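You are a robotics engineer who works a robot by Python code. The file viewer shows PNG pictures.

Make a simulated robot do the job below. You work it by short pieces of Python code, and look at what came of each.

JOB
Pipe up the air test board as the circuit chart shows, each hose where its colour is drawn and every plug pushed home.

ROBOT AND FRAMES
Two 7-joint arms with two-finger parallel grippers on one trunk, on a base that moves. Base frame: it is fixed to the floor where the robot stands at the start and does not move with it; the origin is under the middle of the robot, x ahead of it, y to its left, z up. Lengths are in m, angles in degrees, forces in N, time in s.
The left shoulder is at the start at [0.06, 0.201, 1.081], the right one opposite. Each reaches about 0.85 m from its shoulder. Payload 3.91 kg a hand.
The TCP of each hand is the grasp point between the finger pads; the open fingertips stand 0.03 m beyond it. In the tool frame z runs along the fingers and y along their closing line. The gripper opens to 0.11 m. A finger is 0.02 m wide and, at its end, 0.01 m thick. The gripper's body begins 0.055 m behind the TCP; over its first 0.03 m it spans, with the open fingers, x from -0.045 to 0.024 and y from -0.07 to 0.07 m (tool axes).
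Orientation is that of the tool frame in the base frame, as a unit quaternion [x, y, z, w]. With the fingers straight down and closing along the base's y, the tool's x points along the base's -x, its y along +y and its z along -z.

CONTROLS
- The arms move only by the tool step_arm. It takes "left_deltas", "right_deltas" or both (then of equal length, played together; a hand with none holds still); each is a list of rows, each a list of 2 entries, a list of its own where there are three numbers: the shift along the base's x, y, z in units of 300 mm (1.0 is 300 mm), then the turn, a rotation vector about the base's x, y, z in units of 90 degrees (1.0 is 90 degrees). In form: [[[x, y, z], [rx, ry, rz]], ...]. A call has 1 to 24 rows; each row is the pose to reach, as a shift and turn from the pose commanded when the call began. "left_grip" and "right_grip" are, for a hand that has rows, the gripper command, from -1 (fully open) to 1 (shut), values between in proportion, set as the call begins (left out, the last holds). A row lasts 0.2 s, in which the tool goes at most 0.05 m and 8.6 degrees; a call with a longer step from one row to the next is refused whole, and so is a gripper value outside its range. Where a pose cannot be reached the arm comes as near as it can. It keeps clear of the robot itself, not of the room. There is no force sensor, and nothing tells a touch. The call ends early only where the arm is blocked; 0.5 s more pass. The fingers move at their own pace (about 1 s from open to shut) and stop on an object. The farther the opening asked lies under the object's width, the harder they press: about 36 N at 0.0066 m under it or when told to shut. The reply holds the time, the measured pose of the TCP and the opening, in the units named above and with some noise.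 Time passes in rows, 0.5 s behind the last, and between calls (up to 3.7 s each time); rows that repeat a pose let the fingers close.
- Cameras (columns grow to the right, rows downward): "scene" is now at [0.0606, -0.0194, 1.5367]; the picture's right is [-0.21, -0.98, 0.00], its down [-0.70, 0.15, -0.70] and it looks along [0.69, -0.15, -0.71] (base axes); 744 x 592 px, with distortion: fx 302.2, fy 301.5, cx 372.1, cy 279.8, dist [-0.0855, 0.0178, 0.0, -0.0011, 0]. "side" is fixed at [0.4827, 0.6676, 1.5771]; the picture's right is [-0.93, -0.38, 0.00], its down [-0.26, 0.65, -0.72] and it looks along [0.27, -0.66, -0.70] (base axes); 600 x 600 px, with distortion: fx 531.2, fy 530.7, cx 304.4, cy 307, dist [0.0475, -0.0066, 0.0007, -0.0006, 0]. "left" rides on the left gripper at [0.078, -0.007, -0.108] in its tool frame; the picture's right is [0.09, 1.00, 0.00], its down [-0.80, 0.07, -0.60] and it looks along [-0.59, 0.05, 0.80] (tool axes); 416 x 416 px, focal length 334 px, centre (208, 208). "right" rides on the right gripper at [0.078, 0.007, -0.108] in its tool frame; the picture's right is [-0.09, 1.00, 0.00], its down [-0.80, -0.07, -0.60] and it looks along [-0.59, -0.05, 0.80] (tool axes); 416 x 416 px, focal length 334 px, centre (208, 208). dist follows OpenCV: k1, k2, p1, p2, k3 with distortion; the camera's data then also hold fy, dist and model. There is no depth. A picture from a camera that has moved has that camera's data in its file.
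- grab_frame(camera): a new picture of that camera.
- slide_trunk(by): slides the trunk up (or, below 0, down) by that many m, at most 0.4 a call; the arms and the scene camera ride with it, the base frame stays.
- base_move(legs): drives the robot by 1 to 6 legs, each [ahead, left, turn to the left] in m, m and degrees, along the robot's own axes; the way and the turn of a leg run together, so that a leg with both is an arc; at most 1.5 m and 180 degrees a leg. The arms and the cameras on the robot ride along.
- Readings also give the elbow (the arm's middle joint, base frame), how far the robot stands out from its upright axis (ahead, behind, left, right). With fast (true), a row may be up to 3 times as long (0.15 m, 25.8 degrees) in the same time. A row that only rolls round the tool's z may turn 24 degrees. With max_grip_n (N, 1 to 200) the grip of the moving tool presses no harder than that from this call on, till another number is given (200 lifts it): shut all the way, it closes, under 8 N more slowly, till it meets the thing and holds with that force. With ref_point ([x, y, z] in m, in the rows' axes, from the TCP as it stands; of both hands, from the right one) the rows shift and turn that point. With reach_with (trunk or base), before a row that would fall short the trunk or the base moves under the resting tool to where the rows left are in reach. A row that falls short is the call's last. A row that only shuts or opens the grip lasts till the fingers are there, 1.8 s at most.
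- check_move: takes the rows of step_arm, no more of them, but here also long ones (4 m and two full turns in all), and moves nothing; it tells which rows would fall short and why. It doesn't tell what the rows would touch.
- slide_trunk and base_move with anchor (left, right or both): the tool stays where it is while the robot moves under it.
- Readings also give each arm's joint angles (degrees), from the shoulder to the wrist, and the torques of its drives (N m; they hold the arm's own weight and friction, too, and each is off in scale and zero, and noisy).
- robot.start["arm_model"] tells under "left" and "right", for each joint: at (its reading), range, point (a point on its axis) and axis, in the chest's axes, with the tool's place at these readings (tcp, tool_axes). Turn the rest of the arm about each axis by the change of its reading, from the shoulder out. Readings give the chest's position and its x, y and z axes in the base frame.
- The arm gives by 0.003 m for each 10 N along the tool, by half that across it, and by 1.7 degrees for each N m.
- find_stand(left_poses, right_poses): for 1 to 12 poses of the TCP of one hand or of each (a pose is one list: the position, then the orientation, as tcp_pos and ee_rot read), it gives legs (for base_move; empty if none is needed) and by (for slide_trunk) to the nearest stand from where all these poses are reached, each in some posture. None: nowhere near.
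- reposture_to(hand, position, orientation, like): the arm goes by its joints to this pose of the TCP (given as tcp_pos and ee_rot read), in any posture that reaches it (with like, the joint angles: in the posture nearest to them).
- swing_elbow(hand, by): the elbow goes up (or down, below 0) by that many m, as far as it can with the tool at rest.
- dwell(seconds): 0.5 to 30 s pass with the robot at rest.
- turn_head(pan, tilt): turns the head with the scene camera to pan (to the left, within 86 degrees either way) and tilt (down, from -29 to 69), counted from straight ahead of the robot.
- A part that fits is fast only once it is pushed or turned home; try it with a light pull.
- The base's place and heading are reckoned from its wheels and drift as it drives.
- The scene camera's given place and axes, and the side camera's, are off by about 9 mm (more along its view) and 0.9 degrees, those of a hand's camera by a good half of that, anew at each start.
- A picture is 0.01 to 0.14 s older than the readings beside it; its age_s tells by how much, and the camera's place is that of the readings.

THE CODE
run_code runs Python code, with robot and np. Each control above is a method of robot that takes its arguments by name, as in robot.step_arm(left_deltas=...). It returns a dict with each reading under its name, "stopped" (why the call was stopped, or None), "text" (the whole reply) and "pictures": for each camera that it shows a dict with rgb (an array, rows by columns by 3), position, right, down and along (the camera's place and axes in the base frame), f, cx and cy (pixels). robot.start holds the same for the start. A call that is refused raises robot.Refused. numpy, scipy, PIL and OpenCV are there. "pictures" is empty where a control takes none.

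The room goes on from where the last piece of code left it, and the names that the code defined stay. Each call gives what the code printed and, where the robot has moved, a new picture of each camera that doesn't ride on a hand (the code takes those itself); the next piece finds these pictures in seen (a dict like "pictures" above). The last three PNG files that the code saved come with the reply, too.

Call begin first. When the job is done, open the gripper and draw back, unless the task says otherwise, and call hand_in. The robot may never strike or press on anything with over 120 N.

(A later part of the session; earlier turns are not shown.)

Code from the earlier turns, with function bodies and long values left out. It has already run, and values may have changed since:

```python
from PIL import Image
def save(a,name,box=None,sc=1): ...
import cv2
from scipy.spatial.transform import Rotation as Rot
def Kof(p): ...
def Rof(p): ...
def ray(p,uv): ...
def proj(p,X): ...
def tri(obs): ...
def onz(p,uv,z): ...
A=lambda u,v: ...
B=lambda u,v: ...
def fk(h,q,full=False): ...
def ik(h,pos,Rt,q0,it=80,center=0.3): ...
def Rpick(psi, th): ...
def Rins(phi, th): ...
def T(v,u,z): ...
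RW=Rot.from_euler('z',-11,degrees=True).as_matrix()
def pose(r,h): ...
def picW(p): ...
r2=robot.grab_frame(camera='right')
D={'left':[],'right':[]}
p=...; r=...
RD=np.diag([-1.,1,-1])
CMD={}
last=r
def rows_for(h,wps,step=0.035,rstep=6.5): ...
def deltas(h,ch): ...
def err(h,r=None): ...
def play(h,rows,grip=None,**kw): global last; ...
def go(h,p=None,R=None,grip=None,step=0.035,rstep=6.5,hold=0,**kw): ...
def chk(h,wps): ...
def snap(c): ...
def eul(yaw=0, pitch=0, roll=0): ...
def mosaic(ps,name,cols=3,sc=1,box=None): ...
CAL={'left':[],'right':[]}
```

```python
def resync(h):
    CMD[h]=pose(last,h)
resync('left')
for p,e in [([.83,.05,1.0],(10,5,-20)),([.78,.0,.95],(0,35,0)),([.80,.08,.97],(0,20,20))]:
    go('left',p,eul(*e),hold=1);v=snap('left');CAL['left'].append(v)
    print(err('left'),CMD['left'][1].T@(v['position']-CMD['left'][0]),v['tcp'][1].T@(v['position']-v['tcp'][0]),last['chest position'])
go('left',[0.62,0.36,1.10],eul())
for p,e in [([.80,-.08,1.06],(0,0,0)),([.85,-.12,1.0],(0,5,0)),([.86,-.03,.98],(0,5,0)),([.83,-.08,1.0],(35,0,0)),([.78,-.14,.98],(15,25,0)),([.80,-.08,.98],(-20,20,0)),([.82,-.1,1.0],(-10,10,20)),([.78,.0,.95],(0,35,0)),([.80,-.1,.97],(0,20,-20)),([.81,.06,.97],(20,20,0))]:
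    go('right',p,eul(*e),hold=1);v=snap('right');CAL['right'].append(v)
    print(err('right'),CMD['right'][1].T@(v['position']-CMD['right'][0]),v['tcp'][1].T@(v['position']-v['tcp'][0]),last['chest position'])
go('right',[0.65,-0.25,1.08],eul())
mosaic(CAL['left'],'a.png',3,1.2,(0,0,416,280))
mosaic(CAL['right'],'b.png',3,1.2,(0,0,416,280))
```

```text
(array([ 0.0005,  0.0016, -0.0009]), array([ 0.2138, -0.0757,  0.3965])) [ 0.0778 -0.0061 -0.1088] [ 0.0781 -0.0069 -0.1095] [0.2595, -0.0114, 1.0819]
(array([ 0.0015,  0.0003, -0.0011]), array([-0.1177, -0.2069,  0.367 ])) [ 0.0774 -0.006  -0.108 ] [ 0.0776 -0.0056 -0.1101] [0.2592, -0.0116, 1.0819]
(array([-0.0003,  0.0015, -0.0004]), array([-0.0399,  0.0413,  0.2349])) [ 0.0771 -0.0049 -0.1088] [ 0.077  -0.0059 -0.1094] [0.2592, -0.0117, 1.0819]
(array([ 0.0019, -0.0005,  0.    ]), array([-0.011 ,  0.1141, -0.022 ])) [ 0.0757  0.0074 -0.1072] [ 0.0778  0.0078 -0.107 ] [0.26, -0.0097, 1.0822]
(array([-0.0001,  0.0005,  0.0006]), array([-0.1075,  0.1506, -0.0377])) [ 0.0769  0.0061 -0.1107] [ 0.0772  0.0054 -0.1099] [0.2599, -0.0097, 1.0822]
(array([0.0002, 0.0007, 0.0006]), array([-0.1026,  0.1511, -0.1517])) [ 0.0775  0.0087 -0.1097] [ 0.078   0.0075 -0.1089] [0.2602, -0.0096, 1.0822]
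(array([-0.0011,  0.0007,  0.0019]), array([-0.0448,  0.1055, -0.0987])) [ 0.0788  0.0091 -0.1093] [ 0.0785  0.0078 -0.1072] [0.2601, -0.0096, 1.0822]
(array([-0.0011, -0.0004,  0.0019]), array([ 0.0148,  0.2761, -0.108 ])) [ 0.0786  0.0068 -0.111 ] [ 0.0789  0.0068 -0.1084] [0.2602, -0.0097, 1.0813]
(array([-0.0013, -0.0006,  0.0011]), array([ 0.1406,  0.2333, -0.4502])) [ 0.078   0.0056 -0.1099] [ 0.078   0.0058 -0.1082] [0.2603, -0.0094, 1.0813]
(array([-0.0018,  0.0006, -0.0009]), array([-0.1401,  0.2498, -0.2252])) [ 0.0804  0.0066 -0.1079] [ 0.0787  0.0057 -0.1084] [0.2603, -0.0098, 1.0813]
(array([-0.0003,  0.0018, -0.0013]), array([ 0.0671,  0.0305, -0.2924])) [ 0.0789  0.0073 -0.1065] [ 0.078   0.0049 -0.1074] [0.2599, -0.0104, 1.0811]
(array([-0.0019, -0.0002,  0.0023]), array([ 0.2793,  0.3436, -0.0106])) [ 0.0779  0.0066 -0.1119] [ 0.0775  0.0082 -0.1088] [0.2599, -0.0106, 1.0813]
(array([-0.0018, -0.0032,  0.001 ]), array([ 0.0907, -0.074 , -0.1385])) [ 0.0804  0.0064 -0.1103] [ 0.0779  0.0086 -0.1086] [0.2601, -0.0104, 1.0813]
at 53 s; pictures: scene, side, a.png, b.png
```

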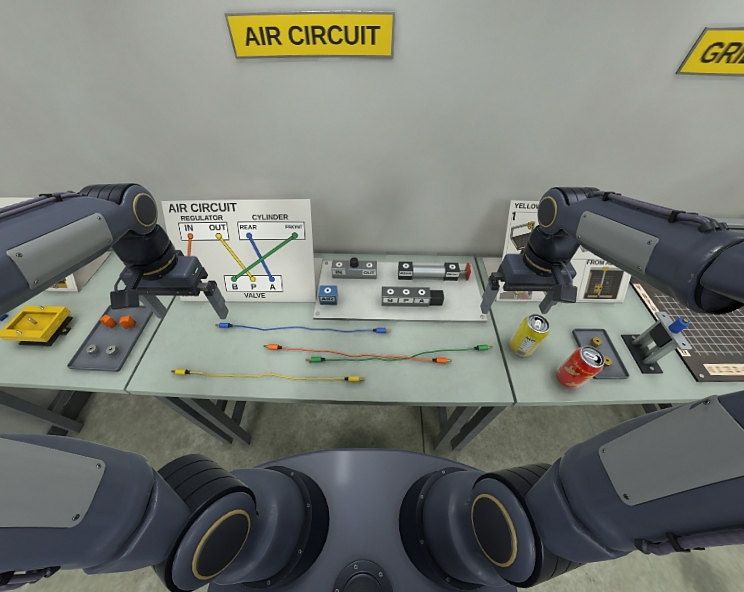

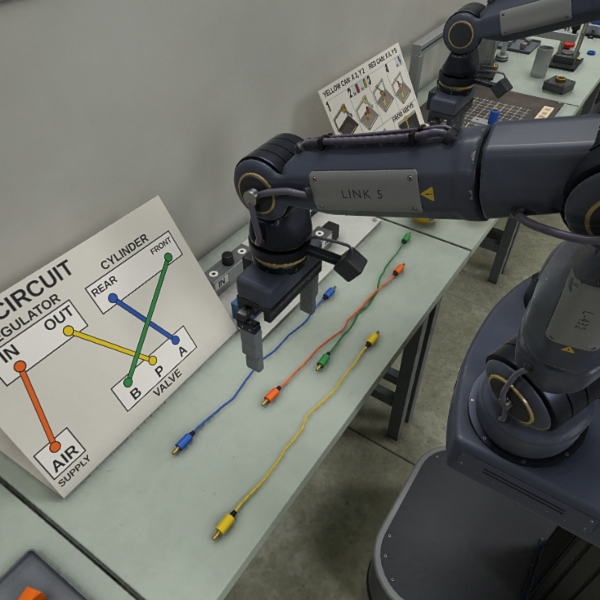

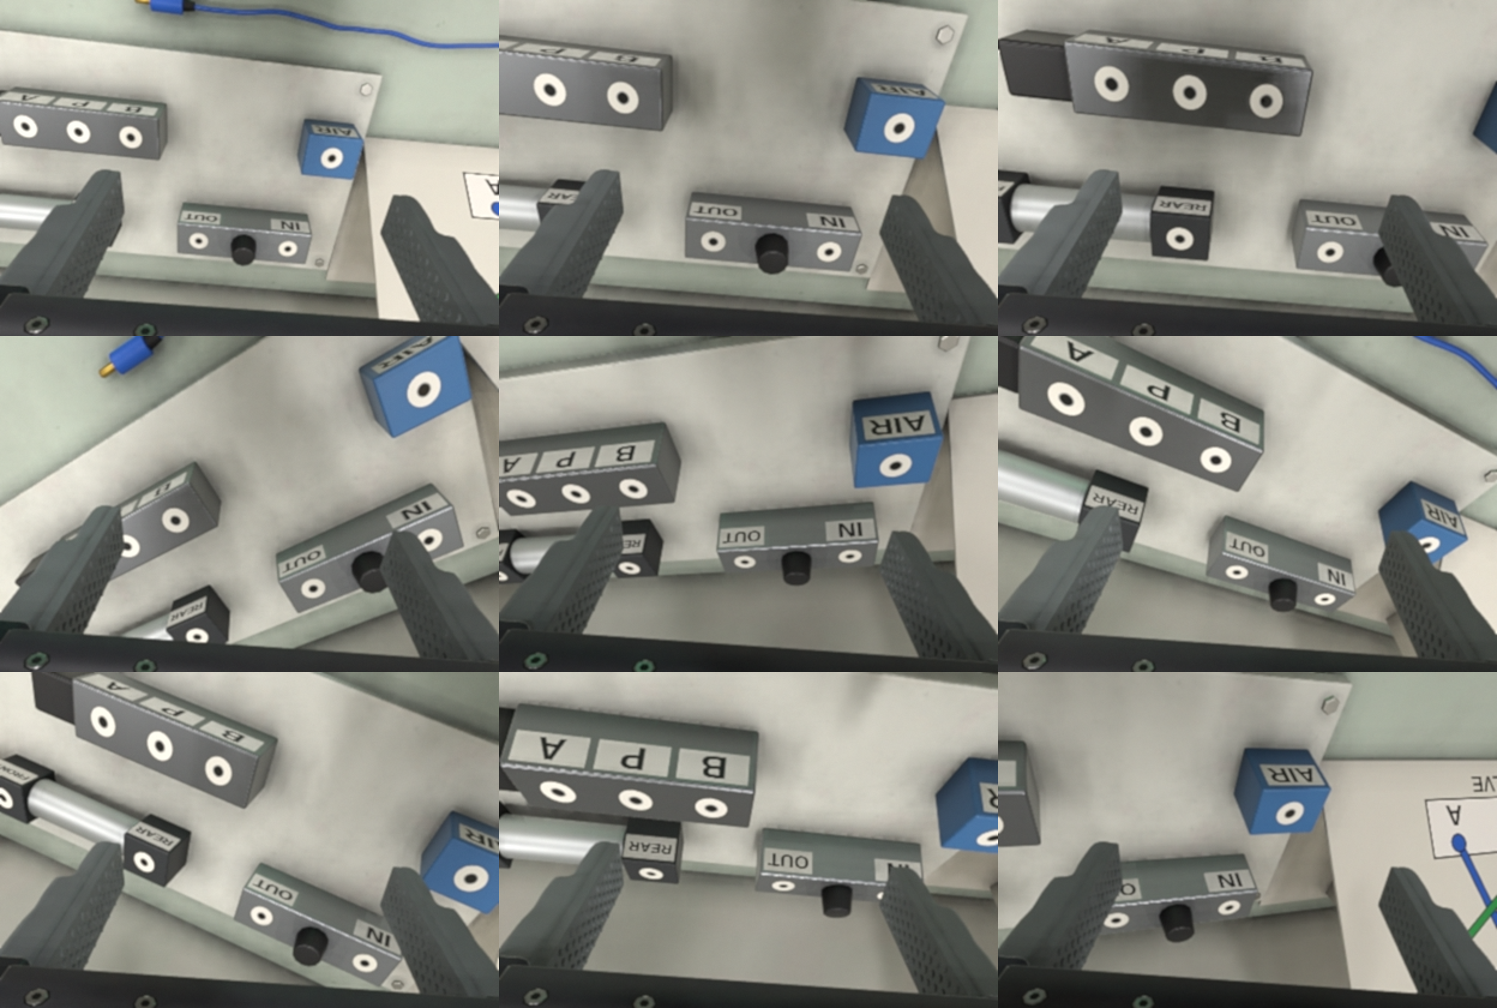

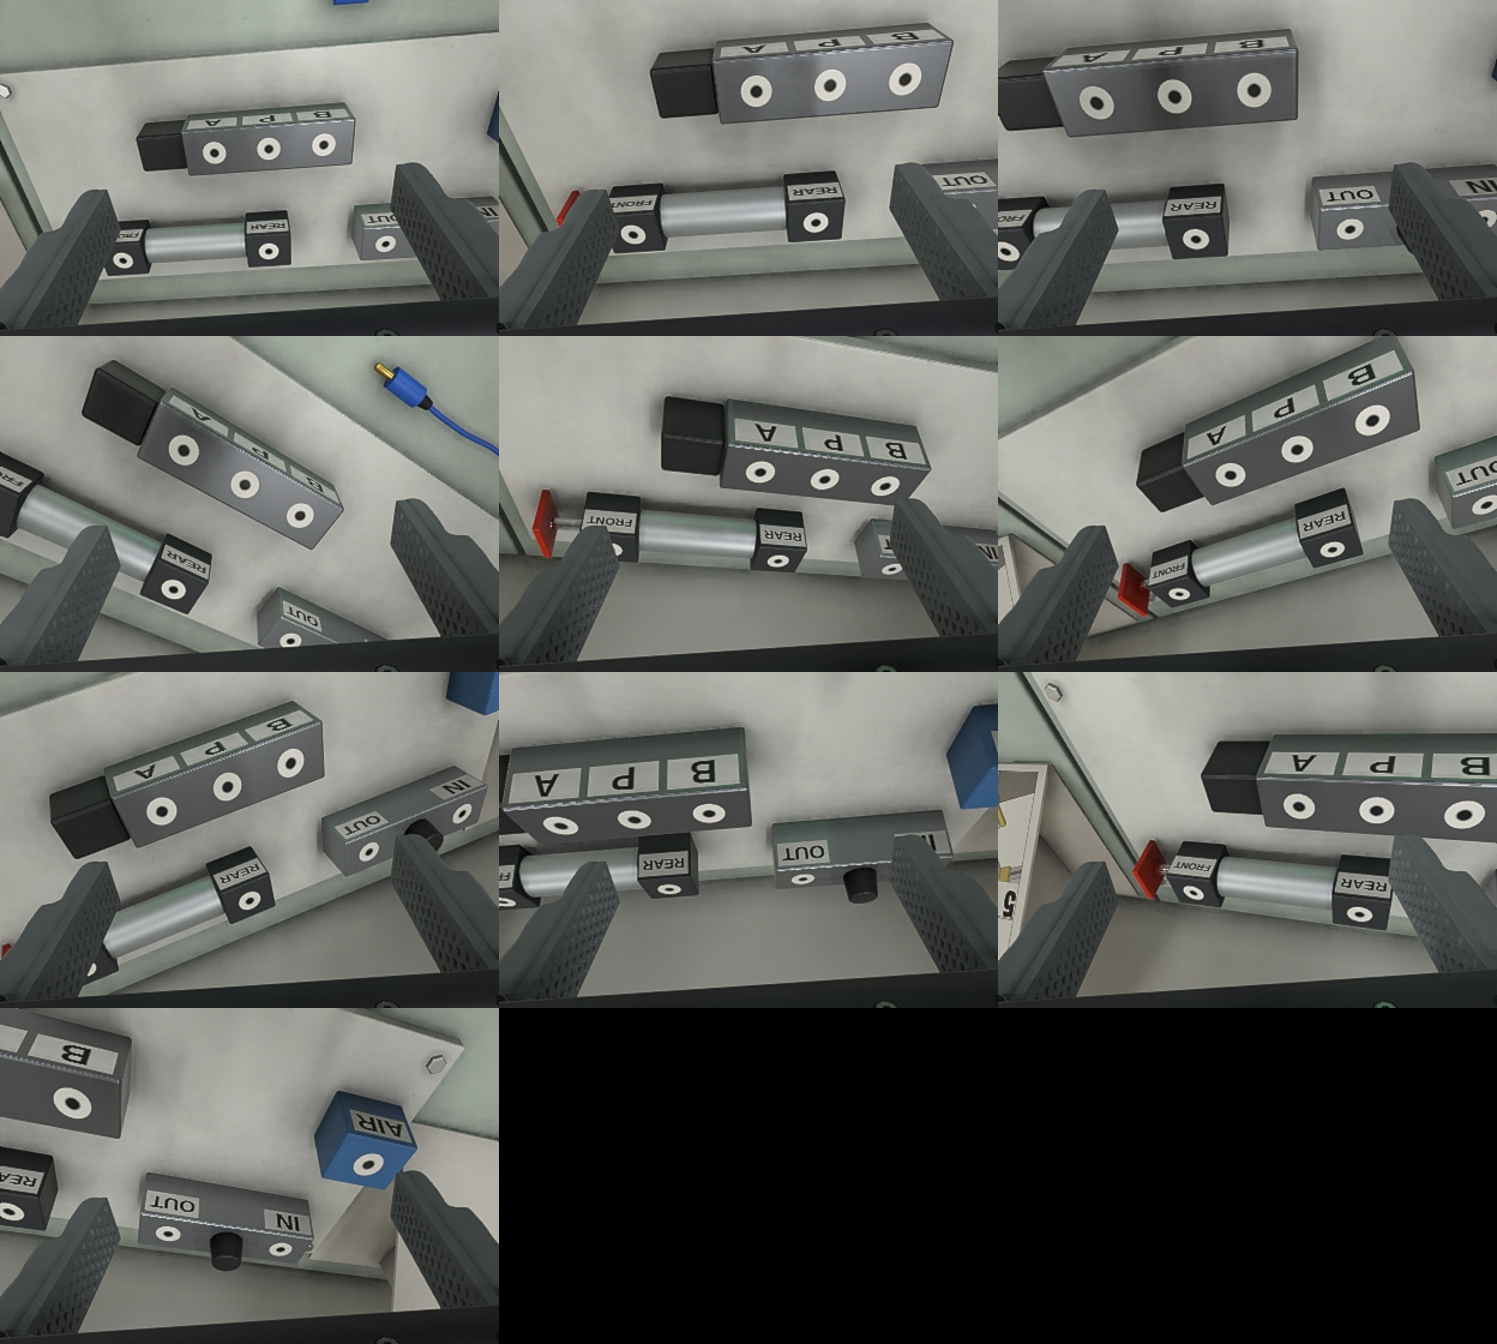

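```python
from scipy.optimize import least_squares
def rings(rgb,S=4):
    g=cv2.resize(rgb.min(2),None,fx=S,fy=S,interpolation=cv2.INTER_CUBIC);out=[]
    for th in (150,165,135):
        cs,hi=cv2.findContours((g>th).astype(np.uint8),cv2.RETR_CCOMP,cv2.CHAIN_APPROX_NONE)
        for c,hh in zip(cs,hi[0]):
            if hh[3]!=-1 or hh[2]==-1 or len(c)<80 or len(c)>900: continue
            (x,y),(a,b),an=cv2.fitEllipse(c);q=c[:,0]-[x,y];t=np.radians(an)
            e=np.hypot((q@[np.cos(t),np.sin(t)])/(a/2),(q@[-np.sin(t),np.cos(t)])/(b/2))
            uv=np.array([(x+.5)/S-.5,(y+.5)/S-.5])
            if e.std()<0.035 and all(np.linalg.norm(uv-o[0])>4 for o in out): out.append((uv,a/S,b/S))
    return out
PORT={'AIR':[.8705,.166,.855],'IN':[.975,.142,.855],'OUT':[.975,.047,.855],'REAR':[.975,-.067,.855],'FRONT':[.975,-.195,.855],'B':[.868,-.0135,.855],'P':[.868,-.06,.855],'A':[.868,-.105,.855]}
names=list(PORT);OBS=[];VIEWS=[]
for h in CAL:
    for v in CAL[h]:
        VIEWS.append(v)
        for uv,a,b in rings(v['rgb']):
            X=onz(v,uv,.855);d=[np.linalg.norm(X-PORT[n]) for n in names];k=int(np.argmin(d))
            if d[k]<0.03: OBS.append((len(VIEWS)-1,k,uv,b))
            else: print('unmatched',h,uv,X)
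for k,n in enumerate(names):
    o=[(VIEWS[i],uv) for i,kk,uv,b in OBS if kk==k];X,res=tri(o);PORT[n]=X;print(n,X,len(o),np.mean(res))
def fixcam(v,m):
    R=Rof(v);q=dict(v);q['position']=v['position']+R@m[:3];R2=R@Rot.from_rotvec(m[3:6]).as_matrix()
    q['right'],q['down'],q['along']=R2.T
    if len(m)>6:q['f']=v['f']*(1+m[6])
    return q
def pin(v,X):
    c=(np.atleast_2d(X)-v['position'])@np.array([v['right'],v['down'],v['along']]).T
    return (c[:,:2]/c[:,2:]*v['f']+[v['cx'],v['cy']]).squeeze()
def res(x,per=True):
    X=x[:24].reshape(8,3);M={'left':x[24:30],'right':x[30:36]};out=[]
    c0=x[36:38];E=x[38:].reshape(-1,6)
    V=[fixcam(fixcam(v,M[v['hand']]),E[i]) for i,v in enumerate(VIEWS)]
    for v in V: v['cx']=208+c0[0];v['cy']=208+c0[1]
    for i,k,uv,b in OBS: out+=list((pin(V[i],X[k])-uv)/0.2)
    out+=list((E/[.0007,.0007,.0007,.002,.002,.002]).ravel())+list(x[24:36]/np.array([.004]*3+[.008]*3+[.004]*3+[.008]*3))+list((c0+.5)/.01)
    return np.array(out)
x0=np.r_[np.array([PORT[n] for n in names]).ravel(),np.zeros(14+6*len(VIEWS))]
so=least_squares(res,x0);x=so.x
cov=np.linalg.inv(so.jac.T@so.jac);sg=np.sqrt(np.diag(cov))
print('px rms',so.fun[:2*len(OBS)].std()*.2)
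for k,n in enumerate(names):print(n,x[3*k:3*k+3],sg[3*k:3*k+3])
print(x[24:30],sg[24:30]);print(x[30:36],sg[30:36]);E=x[38:].reshape(-1,6);print(E.std(0))
print('ring dia',np.mean([b*((x[3*k:3*k+3]-VIEWS[i]['position'])@VIEWS[i]['along'])/334.1 for i,k,uv,b in OBS]))
```

```text
unmatched right [102.125  216.6138] [ 0.9539 -0.2197  0.855 ]
unmatched right [111.4093 195.0307] [ 0.9563 -0.222   0.855 ]
unmatched right [150.6816 214.5531] [ 0.9544 -0.2209  0.855 ]
unmatched right [162.5338 183.5215] [ 0.9551 -0.2197  0.855 ]
AIR [0.859  0.1549 0.8587] 7 0.0021285714285714285
IN [0.9596 0.1307 0.8576] 8 0.0017749999999999999
OUT [0.9606 0.0387 0.8547] 15 0.0022
REAR [ 0.9598 -0.0746  0.853 ] 13 0.0024076923076923073
Traceback (most recent call last):
  File "code9", line 24, in <module>
    o=[(VIEWS[i],uv) for i,kk,uv,b in OBS if kk==k];X,res=tri(o);PORT[n]=X;print(n,X,len(o),np.mean(res))
                                                          ~~~^^^
  File "code2", line 22, in tri
    X=np.linalg.solve(A,b)
numpy.linalg.LinAlgError: Singular matrix
at 53 s; pictures: none, as the robot has not moved
```

```python
PORT={'AIR':[.859,.155,.855],'IN':[.96,.131,.855],'OUT':[.96,.038,.855],'REAR':[.96,-.075,.855],'FRONT':[.958,-.215,.855],'B':[.858,-.022,.855],'P':[.858,-.068,.855],'A':[.858,-.113,.855]}
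names=list(PORT);OBS=[];VIEWS=[]
for h in CAL:
    for v in CAL[h]:
        VIEWS.append(v)
        for uv,a,b in rings(v['rgb']):
            X=onz(v,uv,.855);d=[np.linalg.norm(X-PORT[n]) for n in names];k=int(np.argmin(d))
            if d[k]<0.022: OBS.append((len(VIEWS)-1,k,uv,b))
            else: print('unmatched',h,uv,X)
def fixcam(v,m):
    R=Rof(v);q=dict(v);q['position']=v['position']+R@m[:3];R2=R@Rot.from_rotvec(m[3:6]).as_matrix()
    q['right'],q['down'],q['along']=R2.T
    return q
def pin(v,X):
    c=(np.atleast_2d(X)-v['position'])@np.array([v['right'],v['down'],v['along']]).T
    return (c[:,:2]/c[:,2:]*v['f']+[v['cx'],v['cy']]).squeeze()
def res(x):
    X=x[:24].reshape(8,3);M={'left':x[24:30],'right':x[30:36]};out=[]
    c0=x[36:38];E=x[38:].reshape(-1,6)
    V=[fixcam(fixcam(v,M[v['hand']]),E[i]) for i,v in enumerate(VIEWS)]
    for v in V: v['cx']=208+c0[0];v['cy']=208+c0[1]
    for i,k,uv,b in OBS: out+=list((pin(V[i],X[k])-uv)/0.2)
    out+=list((E/[.0007,.0007,.0007,.002,.002,.002]).ravel())+list(x[24:36]/np.array([.004]*3+[.008]*3+[.004]*3+[.008]*3))+list((c0+.5)/.01)
    return np.array(out)
x0=np.r_[np.array([PORT[n] for n in names]).ravel(),np.zeros(14+6*len(VIEWS))]
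so=least_squares(res,x0,x_scale='jac');x=so.x
cov=np.linalg.inv(so.jac.T@so.jac);sg=np.sqrt(np.diag(cov))
print('px rms',so.fun[:2*len(OBS)].std()*.2,len(OBS))
for k,n in enumerate(names):print(n,x[3*k:3*k+3],sg[3*k:3*k+3])
print(x[24:30],sg[24:30]);print(x[30:36],sg[30:36]);E=x[38:].reshape(-1,6);print(E.std(0))
print('ring dia',np.mean([b*((x[3*k:3*k+3]-VIEWS[i]['position'])@VIEWS[i]['along'])/334.1 for i,k,uv,b in OBS]))
```

```text
px rms 0.044462539128891754 96
AIR [0.8569 0.1547 0.8576] [0.0007 0.0009 0.0009]
IN [0.9607 0.1299 0.8576] [0.0009 0.0009 0.001 ]
OUT [0.9593 0.0365 0.8573] [0.0007 0.0007 0.0009]
REAR [ 0.9575 -0.076   0.8569] [0.0007 0.0007 0.0009]
FRONT [ 0.9547 -0.2202  0.857 ] [0.001  0.0011 0.0013]
B [ 0.8538 -0.0243  0.8569] [0.0006 0.0007 0.0008]
P [ 0.853  -0.0691  0.8569] [0.0006 0.0007 0.0008]
A [ 0.8523 -0.114   0.8567] [0.0006 0.0007 0.0008]
[-0.0032 -0.0008 -0.0104 -0.0015 -0.0016 -0.0045] [0.0008 0.0009 0.001  0.0024 0.0021 0.0022]
[-0.0008  0.001  -0.0017 -0.0014  0.0006  0.0051] [0.0008 0.0009 0.0009 0.0024 0.0021 0.0022]
[0.0005 0.0004 0.0005 0.0008 0.001  0.0007]
ring dia 0.019578621230221204
at 53 s; pictures: none, as the robot has not moved
```

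```python
PORT={n:x[3*k:3*k+3].copy() for k,n in enumerate(names)}
MNT={'left':x[24:30].copy(),'right':x[30:36].copy()}
def cal(v):
    q=fixcam(v,MNT[v['hand']]);q['cx']=q['cy']=207.5;return q
# camera in tool frame (true)
CT={}
for h in CAL:
    ps=[];Rs=[]
    for v in CAL[h]:
        q=cal(v);P,R=v['tcp'];ps.append(R.T@(q['position']-P));Rs.append(R.T@Rof(q))
    CT[h]=(np.mean(ps,0),Rot.from_matrix(Rs).mean().as_matrix());print(h,CT[h],np.std(ps,0))
def look(c):
    v=snap(c);return cal(v) if c in CMD else v
PV=[]
go('left',[.72,.10,1.0],eul(-30,15))
for p,R in [([.70,.02,.90],eul(0,10)),([.745,.06,.90],eul(-50,20)),([.757,.02,.90],Rpick(-90,50))]:
    go('left',p,R,hold=1,grip=0.0);PV.append(look('left'));print(err('left'),last['left_joint angles'],last['left_grip_width'])
mosaic(PV,'a.png',3,1.5,(0,0,416,300))
```

```text
left (array([ 0.0842, -0.0104, -0.1172]), array([[ 0.0907, -0.7993, -0.594 ],
       [ 0.9959,  0.0748,  0.0513],
       [ 0.0034, -0.5962,  0.8028]])) [0.0012 0.0007 0.0006]
right (array([ 0.0783,  0.006 , -0.1102]), array([[-0.0922, -0.7999, -0.593 ],
       [ 0.9957, -0.0766, -0.0515],
       [-0.0042, -0.5952,  0.8035]])) [0.0005 0.0012 0.0008]
(array([-0.0009, -0.    ,  0.0001]), array([ 0.0287, -0.1361,  0.2908])) [-50.6, 53.1, -25.7, 101.6, -4.0, 30.9, 36.0] 0.0548
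(array([0.0002, 0.0006, 0.0003]), array([ 0.1316, -0.181 ,  0.4092])) [-18.9, 45.7, -1.5, 103.6, -20.7, 20.7, -15.2] 0.0548
(array([-0.0005,  0.0007, -0.0001]), array([0.0901, 0.1938, 0.2621])) [-3.3, 54.3, 3.1, 93.6, 46.6, 38.9, 56.7] 0.0548
at 64 s; pictures: scene, side, a.png
```

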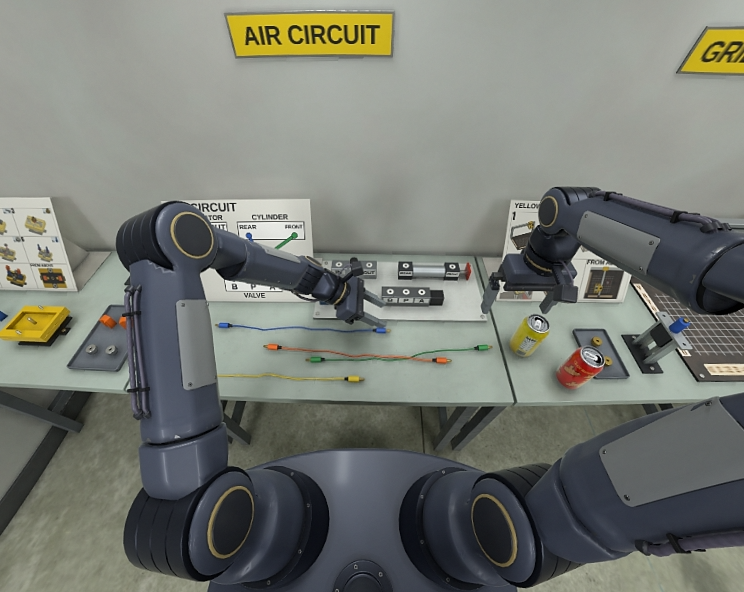

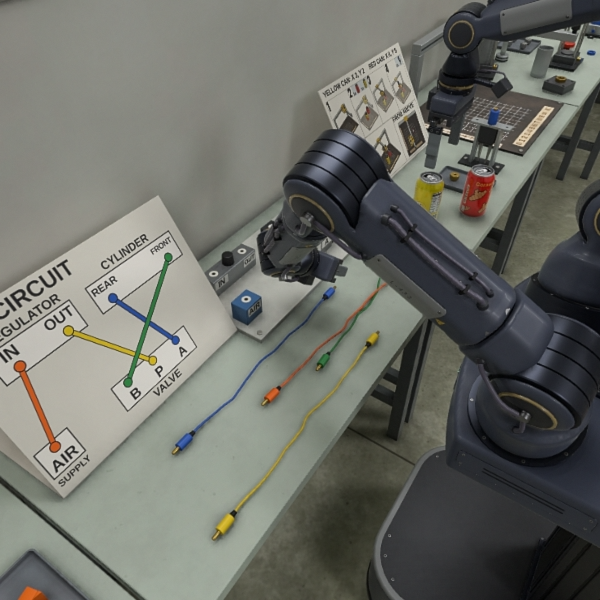

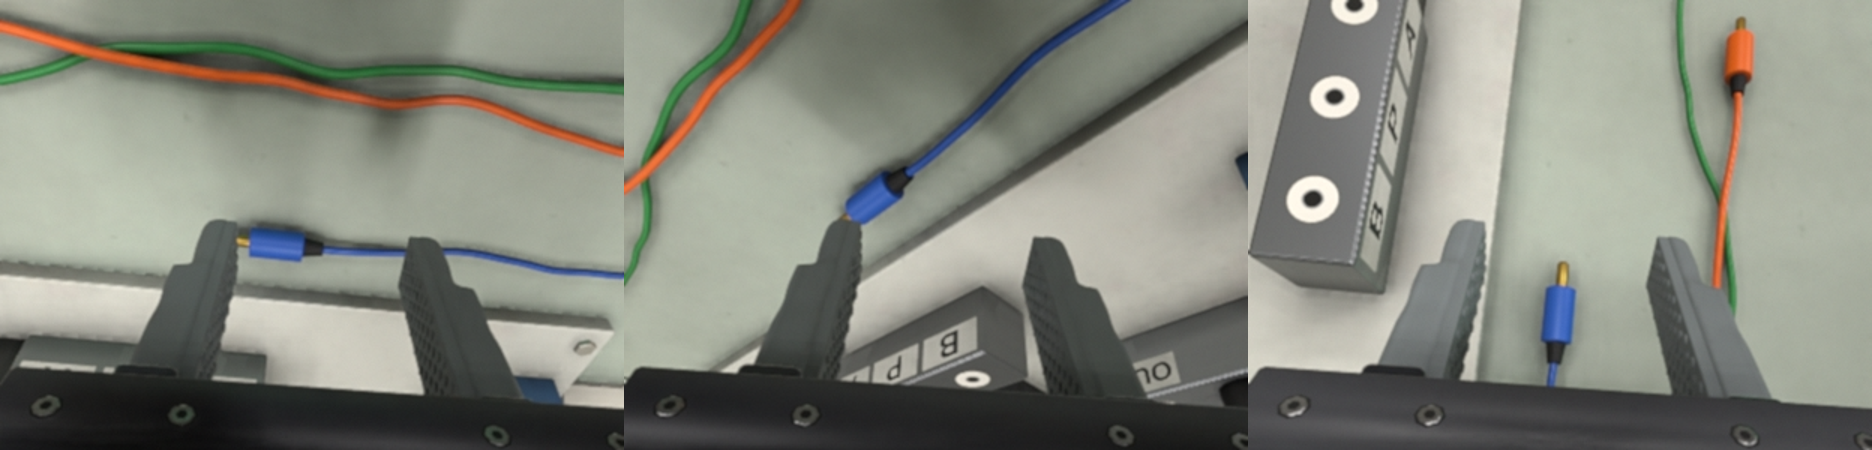

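```python
def colscore(rgb,col):
    a=rgb.astype(np.float32);R,G,Bc=a[...,0],a[...,1],a[...,2]
    if col=='blue': return Bc-(R+G)/2
    if col=='orange': return R-(G+Bc)/2-0.5*np.maximum(G-Bc-40,0)
    if col=='green': return G-(R+Bc)/2-8
    if col=='yellow': return (R+G)/2-Bc-10
def outline(v,col,uv,dia_px,S=4,frac=0.45):
    sc_=cv2.resize(colscore(v['rgb'],col),None,fx=S,fy=S,interpolation=cv2.INTER_CUBIC)
    c=((np.array(uv)+.5)*S).astype(int);w=int(dia_px*S*0.8)
    ref=np.percentile(sc_[max(0,c[1]-w):c[1]+w,max(0,c[0]-w):c[0]+w],88)
    m=(sc_>frac*ref).astype(np.uint8);k=int(dia_px*S*0.5)|1
    mo=cv2.morphologyEx(m,cv2.MORPH_OPEN,cv2.getStructuringElement(cv2.MORPH_ELLIPSE,(k,k)))
    mo=cv2.dilate(mo,np.ones((7,7),np.uint8))&m
    cs,_=cv2.findContours(mo,cv2.RETR_EXTERNAL,cv2.CHAIN_APPROX_NONE)
    cn=max(cs,key=lambda q:cv2.pointPolygonTest(q,(float(c[0]),float(c[1])),True))
    return ((cn[::4,0]+.5)/S-.5)
def cylhull(v,c,a,r,L,n=40):
    a=a/np.linalg.norm(a);e1=np.cross(a,[.3,.5,.81]);e1/=np.linalg.norm(e1);e2=np.cross(a,e1);t=np.linspace(0,2*np.pi,n,endpoint=False)
    ci=r*(np.outer(np.cos(t),e1)+np.outer(np.sin(t),e2));uv=pin(v,np.vstack([c+a*L/2+ci,c-a*L/2+ci]))
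    return uv[cv2.convexHull(uv.astype(np.float32),returnPoints=False)[:,0]]
def hulldist(H,P):
    d=np.roll(H,-1,0)-H;n=np.c_[d[:,1],-d[:,0]];n/=np.linalg.norm(n,axis=1)[:,None]+1e-12
    n*=np.sign(((H-H.mean(0))*n).sum(1))[:,None]
    return ((P[:,None]-H[None])*n[None]).sum(2).max(1)
def ax(psi,el=0):
    p,e=np.radians([psi,el]);return np.array([np.cos(p)*np.cos(e),np.sin(p)*np.cos(e),np.sin(e)])
def zoom(v,uv,half=40,S=6,polys=(),pts=()):
    x0,y0=int(uv[0])-half,int(uv[1])-half
    im=np.array(Image.fromarray(v['rgb']).crop((x0,y0,x0+2*half,y0+2*half)).resize((2*half*S,2*half*S),Image.BICUBIC))
    f=lambda q:np.round((np.atleast_2d(q)-[x0,y0]+.5)*S-.5).astype(np.int32)
    for P in polys: cv2.polylines(im,[f(P)],True,(255,0,255),1)
    for P in pts:
        for q in f(P): cv2.circle(im,tuple(int(t) for t in q),2,(255,0,0),-1)
    return im
vs=PV+[cal(CAL['right'][3])]
c0,_=tri([(PV[0],(184,163)),(PV[1],(165,131)),(PV[2],(207,210))]);print(c0,_)
OL=[outline(v,'blue',pin(v,c0),0.015*334/np.linalg.norm(c0-v['position'])) for v in vs]
f=lambda x:np.concatenate([hulldist(cylhull(v,x[:3],ax(x[3],x[4]),x[5],x[6]),o) for v,o in zip(vs,OL)])
so=least_squares(f,np.r_[c0,-90,0,.007,.028],loss='soft_l1',f_scale=.5,x_scale=[.001]*3+[1,1,.001,.001]);x=so.x;print(x,so.fun.std())
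a=ax(x[3],x[4])
mosaic([zoom(v,pin(v,x[:3]),45,6,[cylhull(v,x[:3],a,x[5],x[6]),cylhull(v,x[:3]+a*(x[6]/2+.007),a,.003,.014)]) for v in vs],'a.png',2)
```

```text
[0.7541 0.0017 0.8088] [0.0011, 0.0015, 0.0006]
[  0.7541   0.0022   0.8102 -89.4625  -5.2793   0.0068   0.0245] 1.6287098223521284
at 64 s; pictures: a.png
```

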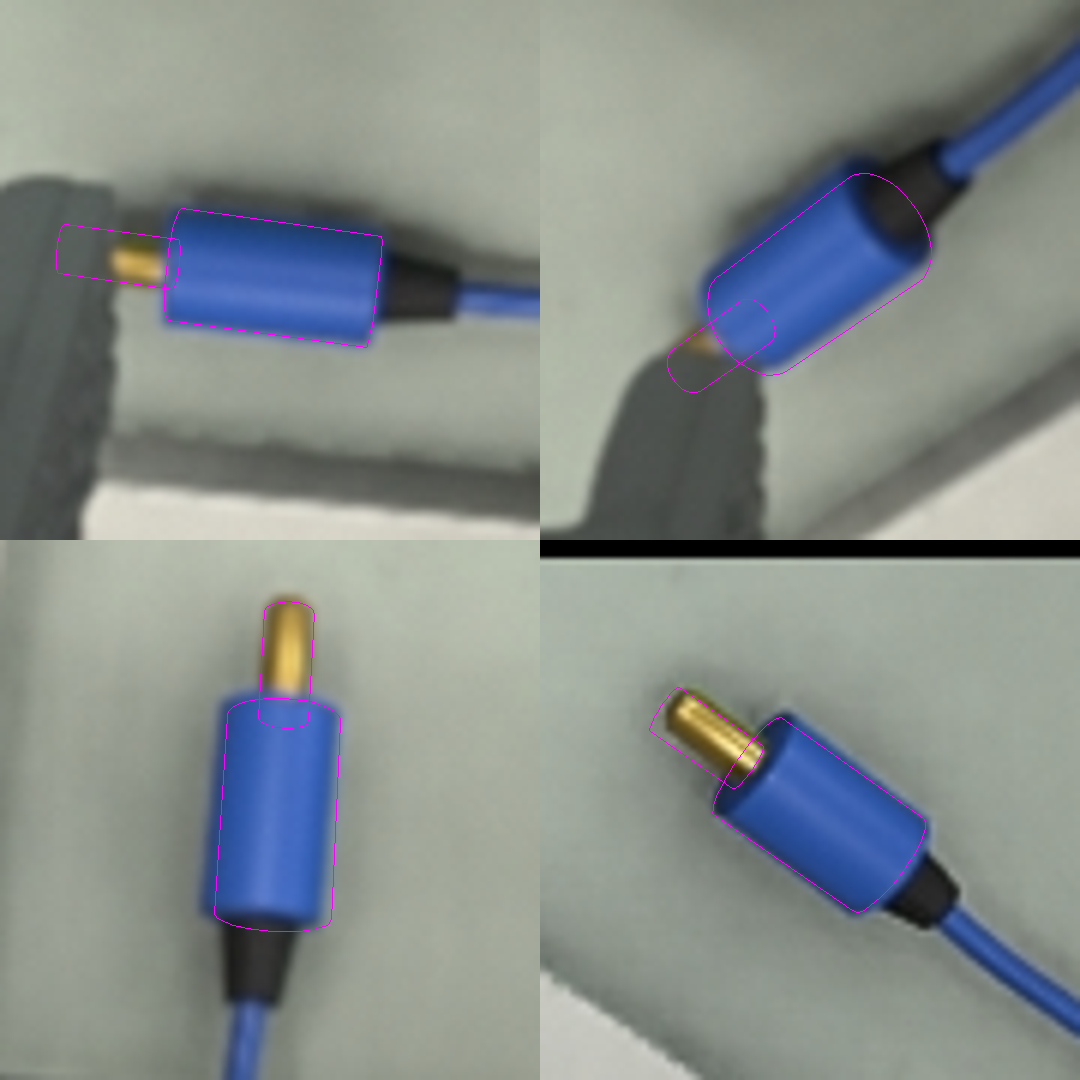

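```python
PR,PL,TL=0.0074,0.025,0.014
TH=50
def gw(w): return float(np.clip(1-2*w/0.11,-1,1))
def fitlying(v,col,c0,psi0,z=0.810):
    o=outline(v,col,pin(v,c0),0.015*334/np.linalg.norm(c0-v['position']))
    f=lambda x:hulldist(cylhull(v,np.r_[x[:2],z],ax(x[2]),x[3],PL),o)
    so=least_squares(f,np.r_[c0[:2],psi0,PR],loss='cauchy',f_scale=.4,x_scale=[.001,.001,1,.001]);x=so.x
    return np.r_[x[:2],z],x[2],x[3]
def drawplug(v,c,a,half=45,S=6,extra=()):
    return zoom(v,pin(v,c),half,S,[cylhull(v,c,a,PR,PL),cylhull(v,c+a*(PL/2+TL/2),a,.003,TL)]+list(extra))
def aim(h,target,campos,roll=0,row=130):
    # tool pose putting the camera at campos with target on given picture row; fingers above the camera (camera under hand)
    d=np.array(target)-campos;yaw=np.degrees(np.arctan2(d[1],d[0]));dn=np.degrees(np.arctan2(-d[2],np.hypot(d[0],d[1])))
    pitch=90-dn-36.5+np.degrees(np.arctan((207.5-row)/334))
    R=eul(yaw,pitch);return np.array(campos)-R@CT[h][0],R
c,psi,rr=fitlying(PV[2],'blue',np.array([.7541,.002,.81]),-90);print(c,psi,rr)
go('left',c-0.020*ax(psi)+[0,0,0.05],Rpick(psi,TH),grip=gw(.036),hold=1)
v=look('left');c,psi,rr=fitlying(v,'blue',c,psi);print(c,psi,rr,err('left'))
pO,RO=aim('right',c,np.array([.58,-.20,.93]));print(pO,RO[:,2]);print(chk('right',[(pO,RO)]))
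mosaic([drawplug(v,c,ax(psi)),v['rgb']],'a.png',2)
```

```text
[0.7549 0.0017 0.81  ] -91.33310849153872 0.006822158783089022
[0.7541 0.0022 0.81  ] -91.2243342930951 0.00691229786042559 (array([-0.0003,  0.0014,  0.0004]), array([0.1926, 0.344 , 0.3588]))
[ 0.6708 -0.1038  0.9013] [ 0.4395  0.5105 -0.7391]
every row is in reach
at 65 s; pictures: scene, side, a.png
```

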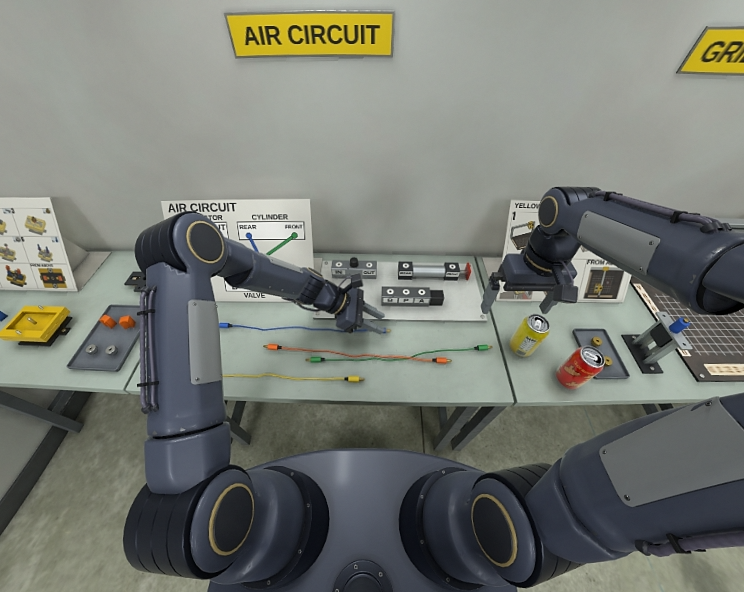

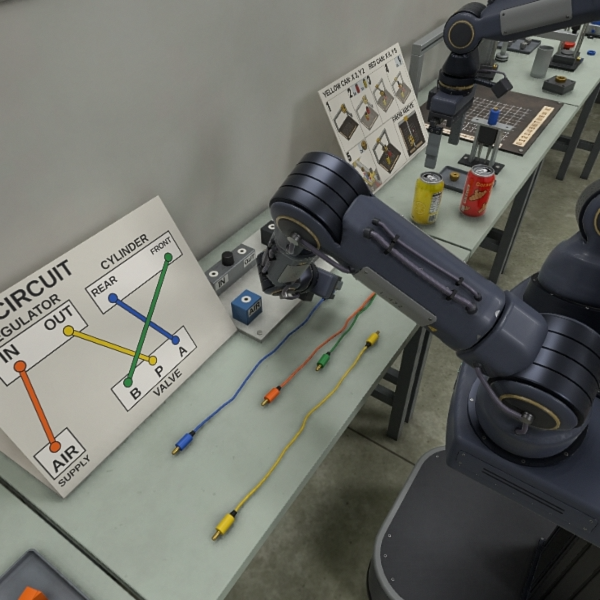

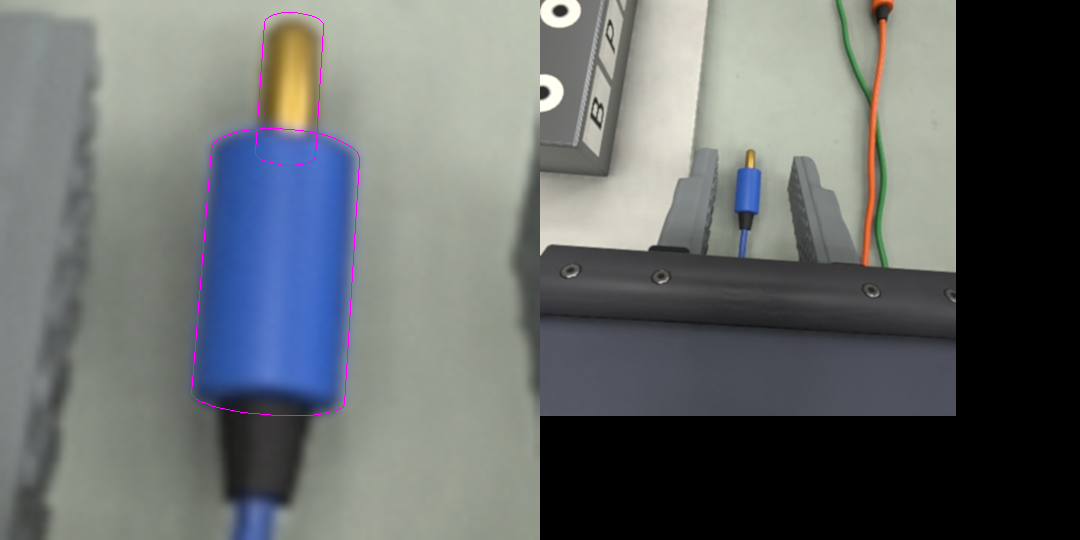

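```python
PR,PL=0.007,0.024
pO,RO=aim('right',c,np.array([.53,-.14,.92]),row=110);print(pO)
go('right',pO+[0,0,.08],RO,grip=-1);go('right',pO,RO,hold=1)
ims=[]
for z in (0.838,0.834,0.832):
    go('left',np.r_[(c-0.020*ax(psi))[:2],z],Rpick(psi,TH),step=.01,hold=1)
    print(z,err('left'),last['left_joint torques'])
vo=look('right');v=look('left')
def fingerpolys(vv,P,R,w):
    out=[]
    for sg in(-1,1):
        q=np.array([[-.01,sg*w/2,-.01],[-.01,sg*w/2,.03],[.01,sg*w/2,.03],[.01,sg*w/2,-.01]])
        out.append(pin(vv,P+q@R.T))
    return out
P,R=CMD['left']
mosaic([drawplug(vo,c,ax(psi),45,8,fingerpolys(vo,P,R,.036)),drawplug(v,c,ax(psi),60,6,fingerpolys(v,P,R,.036)),vo['rgb']],'a.png',3)
```

```text
[ 0.6465 -0.0732  0.9027]
0.838 (array([ 0.0004, -0.0002,  0.0001]), array([0.0089, 0.3629, 0.3225])) [-6.84, -16.49, 4.65, -2.35, 0.45, 0.48, -0.06]
0.834 (array([-0.0003,  0.0001, -0.0007]), array([0.0089, 0.3629, 0.3225])) [-6.37, -16.19, 4.7, -2.92, 0.42, 0.5, -0.07]
0.832 (array([-0.0006,  0.0011,  0.0005]), array([0.0089, 0.3629, 0.3225])) [-6.23, -16.17, 4.57, -2.89, 0.43, 0.55, -0.06]
at 71 s; pictures: scene, side
```

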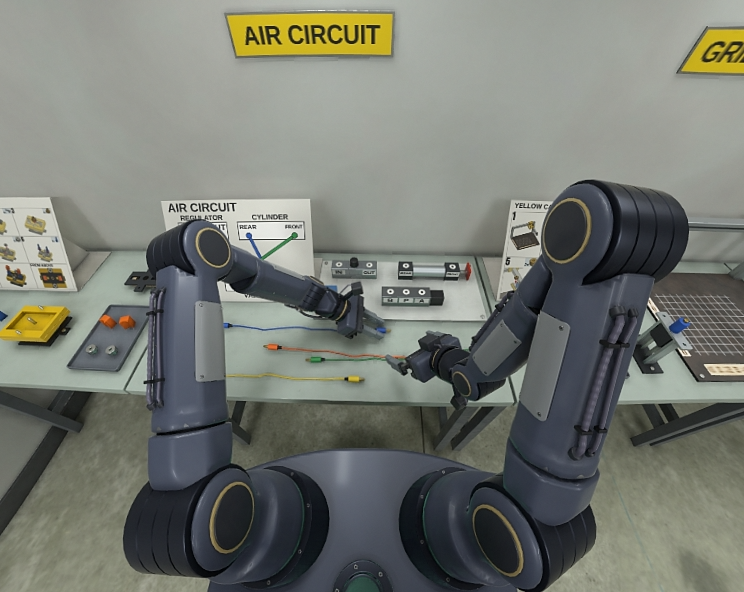

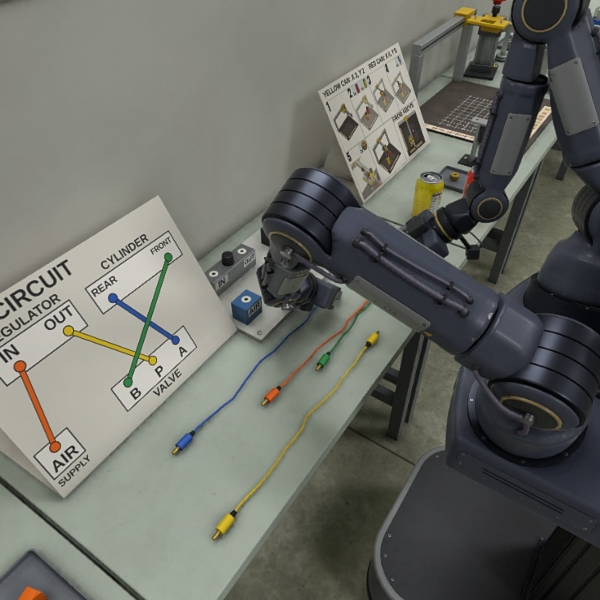

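```python
mosaic([drawplug(vo,c,ax(psi),45,8,fingerpolys(vo,P,R,.036))[::-1,::-1],drawplug(v,c,ax(psi),60,6,fingerpolys(v,P,R,.036))],'a.png',2)
save(vo['rgb'][::-1,::-1].copy(),'b.png',None,2)
```

```text
at 71 s; pictures: a.png, b.png
```

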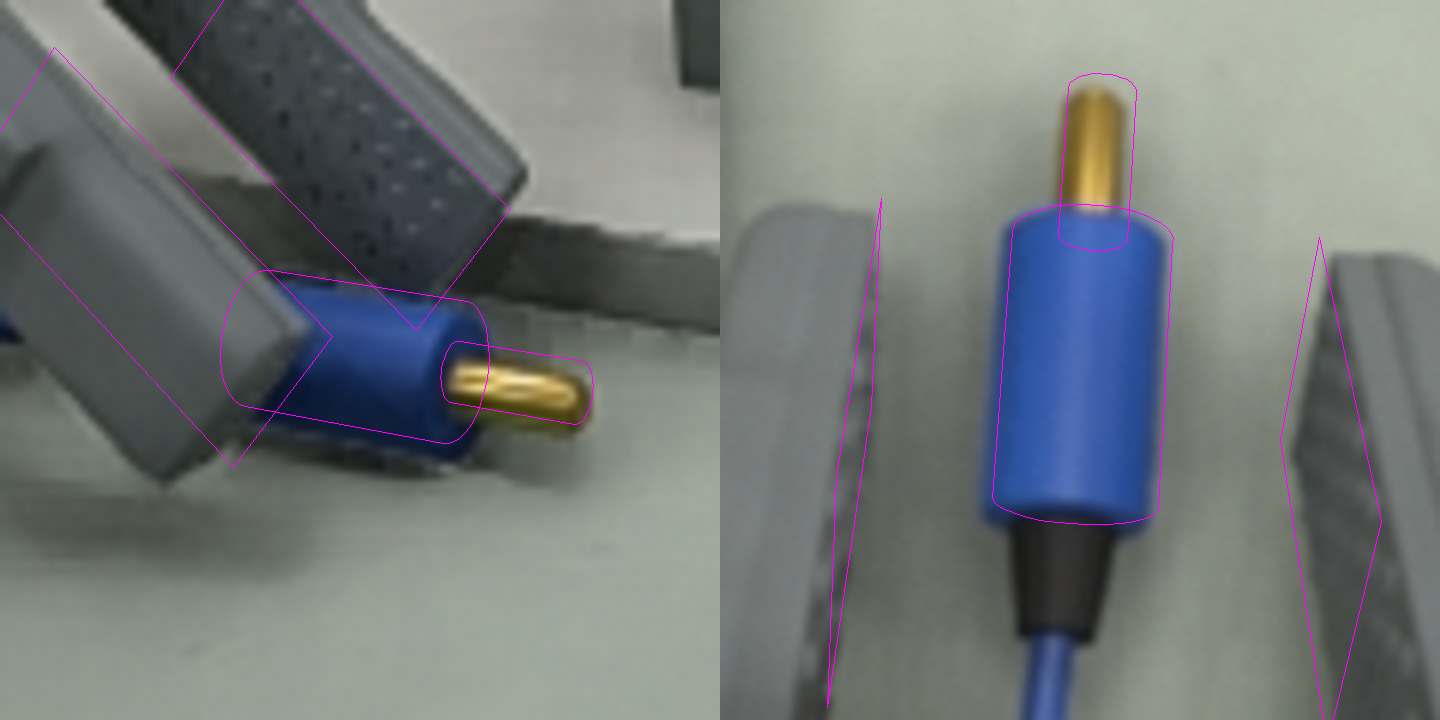

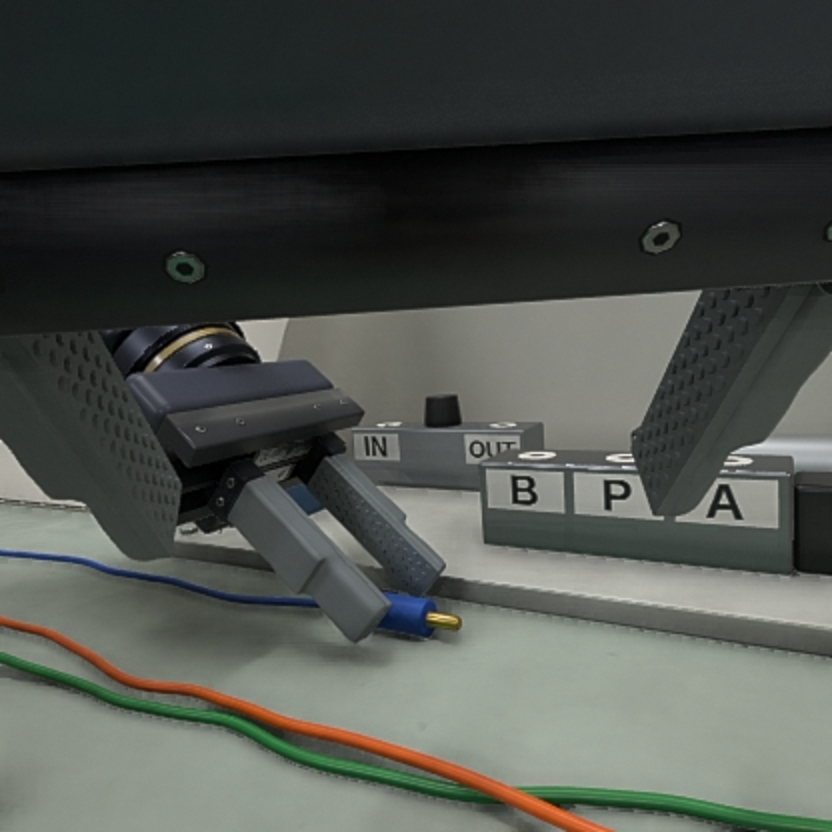

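```python
c,psi,rr=fitlying(v,'blue',c,psi,z=.809);print(c,psi,rr)
def chestW(r=None):
    r=r or last;return RW.T@np.array(r['chest position']),RW.T@np.array(r['chest axes']).T
def tq(h,n=1):
    global last
    T_=[np.array(last[h+'_joint torques'])]
    for i in range(n-1):
        last=robot.dwell(seconds=.5);T_.append(np.array(last[h+'_joint torques']))
    return np.mean(T_,0)
def Jv(h):
    p,R,P,Ax=fk(h,last[h+'_joint angles'],True);return np.cross(Ax,p-P)
def force(h,t,t0):
    J=Jv(h);w=np.array([1/.25,1/.4,1/.2,1/.2,1/.06,1/.06,1/.05])
    return -np.linalg.lstsq(J*w[:,None],(t-t0)*w,rcond=None)[0]
t0=tq('left',3)
for z in (0.831,0.830,0.829,0.828,0.827,0.826):
    go('left',np.r_[(c-0.020*ax(psi))[:2],z],Rpick(psi,TH),hold=1)
    t=tq('left',2);F=force('left',t,t0);print(z,err('left')[0],t,F)
    if F[2]>4: break
vo=look('right');v=look('left');P,R=CMD['left']
mosaic([drawplug(vo,c,ax(psi),45,8,fingerpolys(vo,P,R,.036))[::-1,::-1],drawplug(v,c,ax(psi),60,6,fingerpolys(v,P,R,.036))],'a.png',2)
```

```text
[0.7547 0.0021 0.809 ] -91.662408402277 0.006931512853953895
0.831 [-0.0013  0.0015  0.0007] [ -6.745 -16.24    4.43   -2.625   0.405   0.555  -0.04 ] [-0.0768  0.4366  0.3262]
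0.83 [0.0002 0.0009 0.0002] [ -6.565 -16.39    4.54   -2.63    0.41    0.59   -0.08 ] [ 0.0262  0.1545 -0.1226]
0.829 [-0.0003  0.0017  0.    ] [ -6.555 -16.2     4.52   -2.63    0.39    0.58   -0.05 ] [0.0404 0.252  0.1292]
0.828 [ 0.0007  0.0009 -0.0008] [ -6.47  -16.315   4.515  -2.675   0.405   0.565  -0.045] [-0.0584  0.1125 -0.0131]
0.827 [0.0006 0.0009 0.    ] [ -6.185 -15.59    4.21   -2.465   0.33    0.395  -0.05 ] [-0.1766  0.3509  1.6289]
0.826 [0.0006 0.001  0.0009] [ -5.78  -14.205   3.32   -2.135   0.155   0.055  -0.005] [-0.3694  0.561   4.8791]
at 78 s; pictures: scene, side, a.png
```

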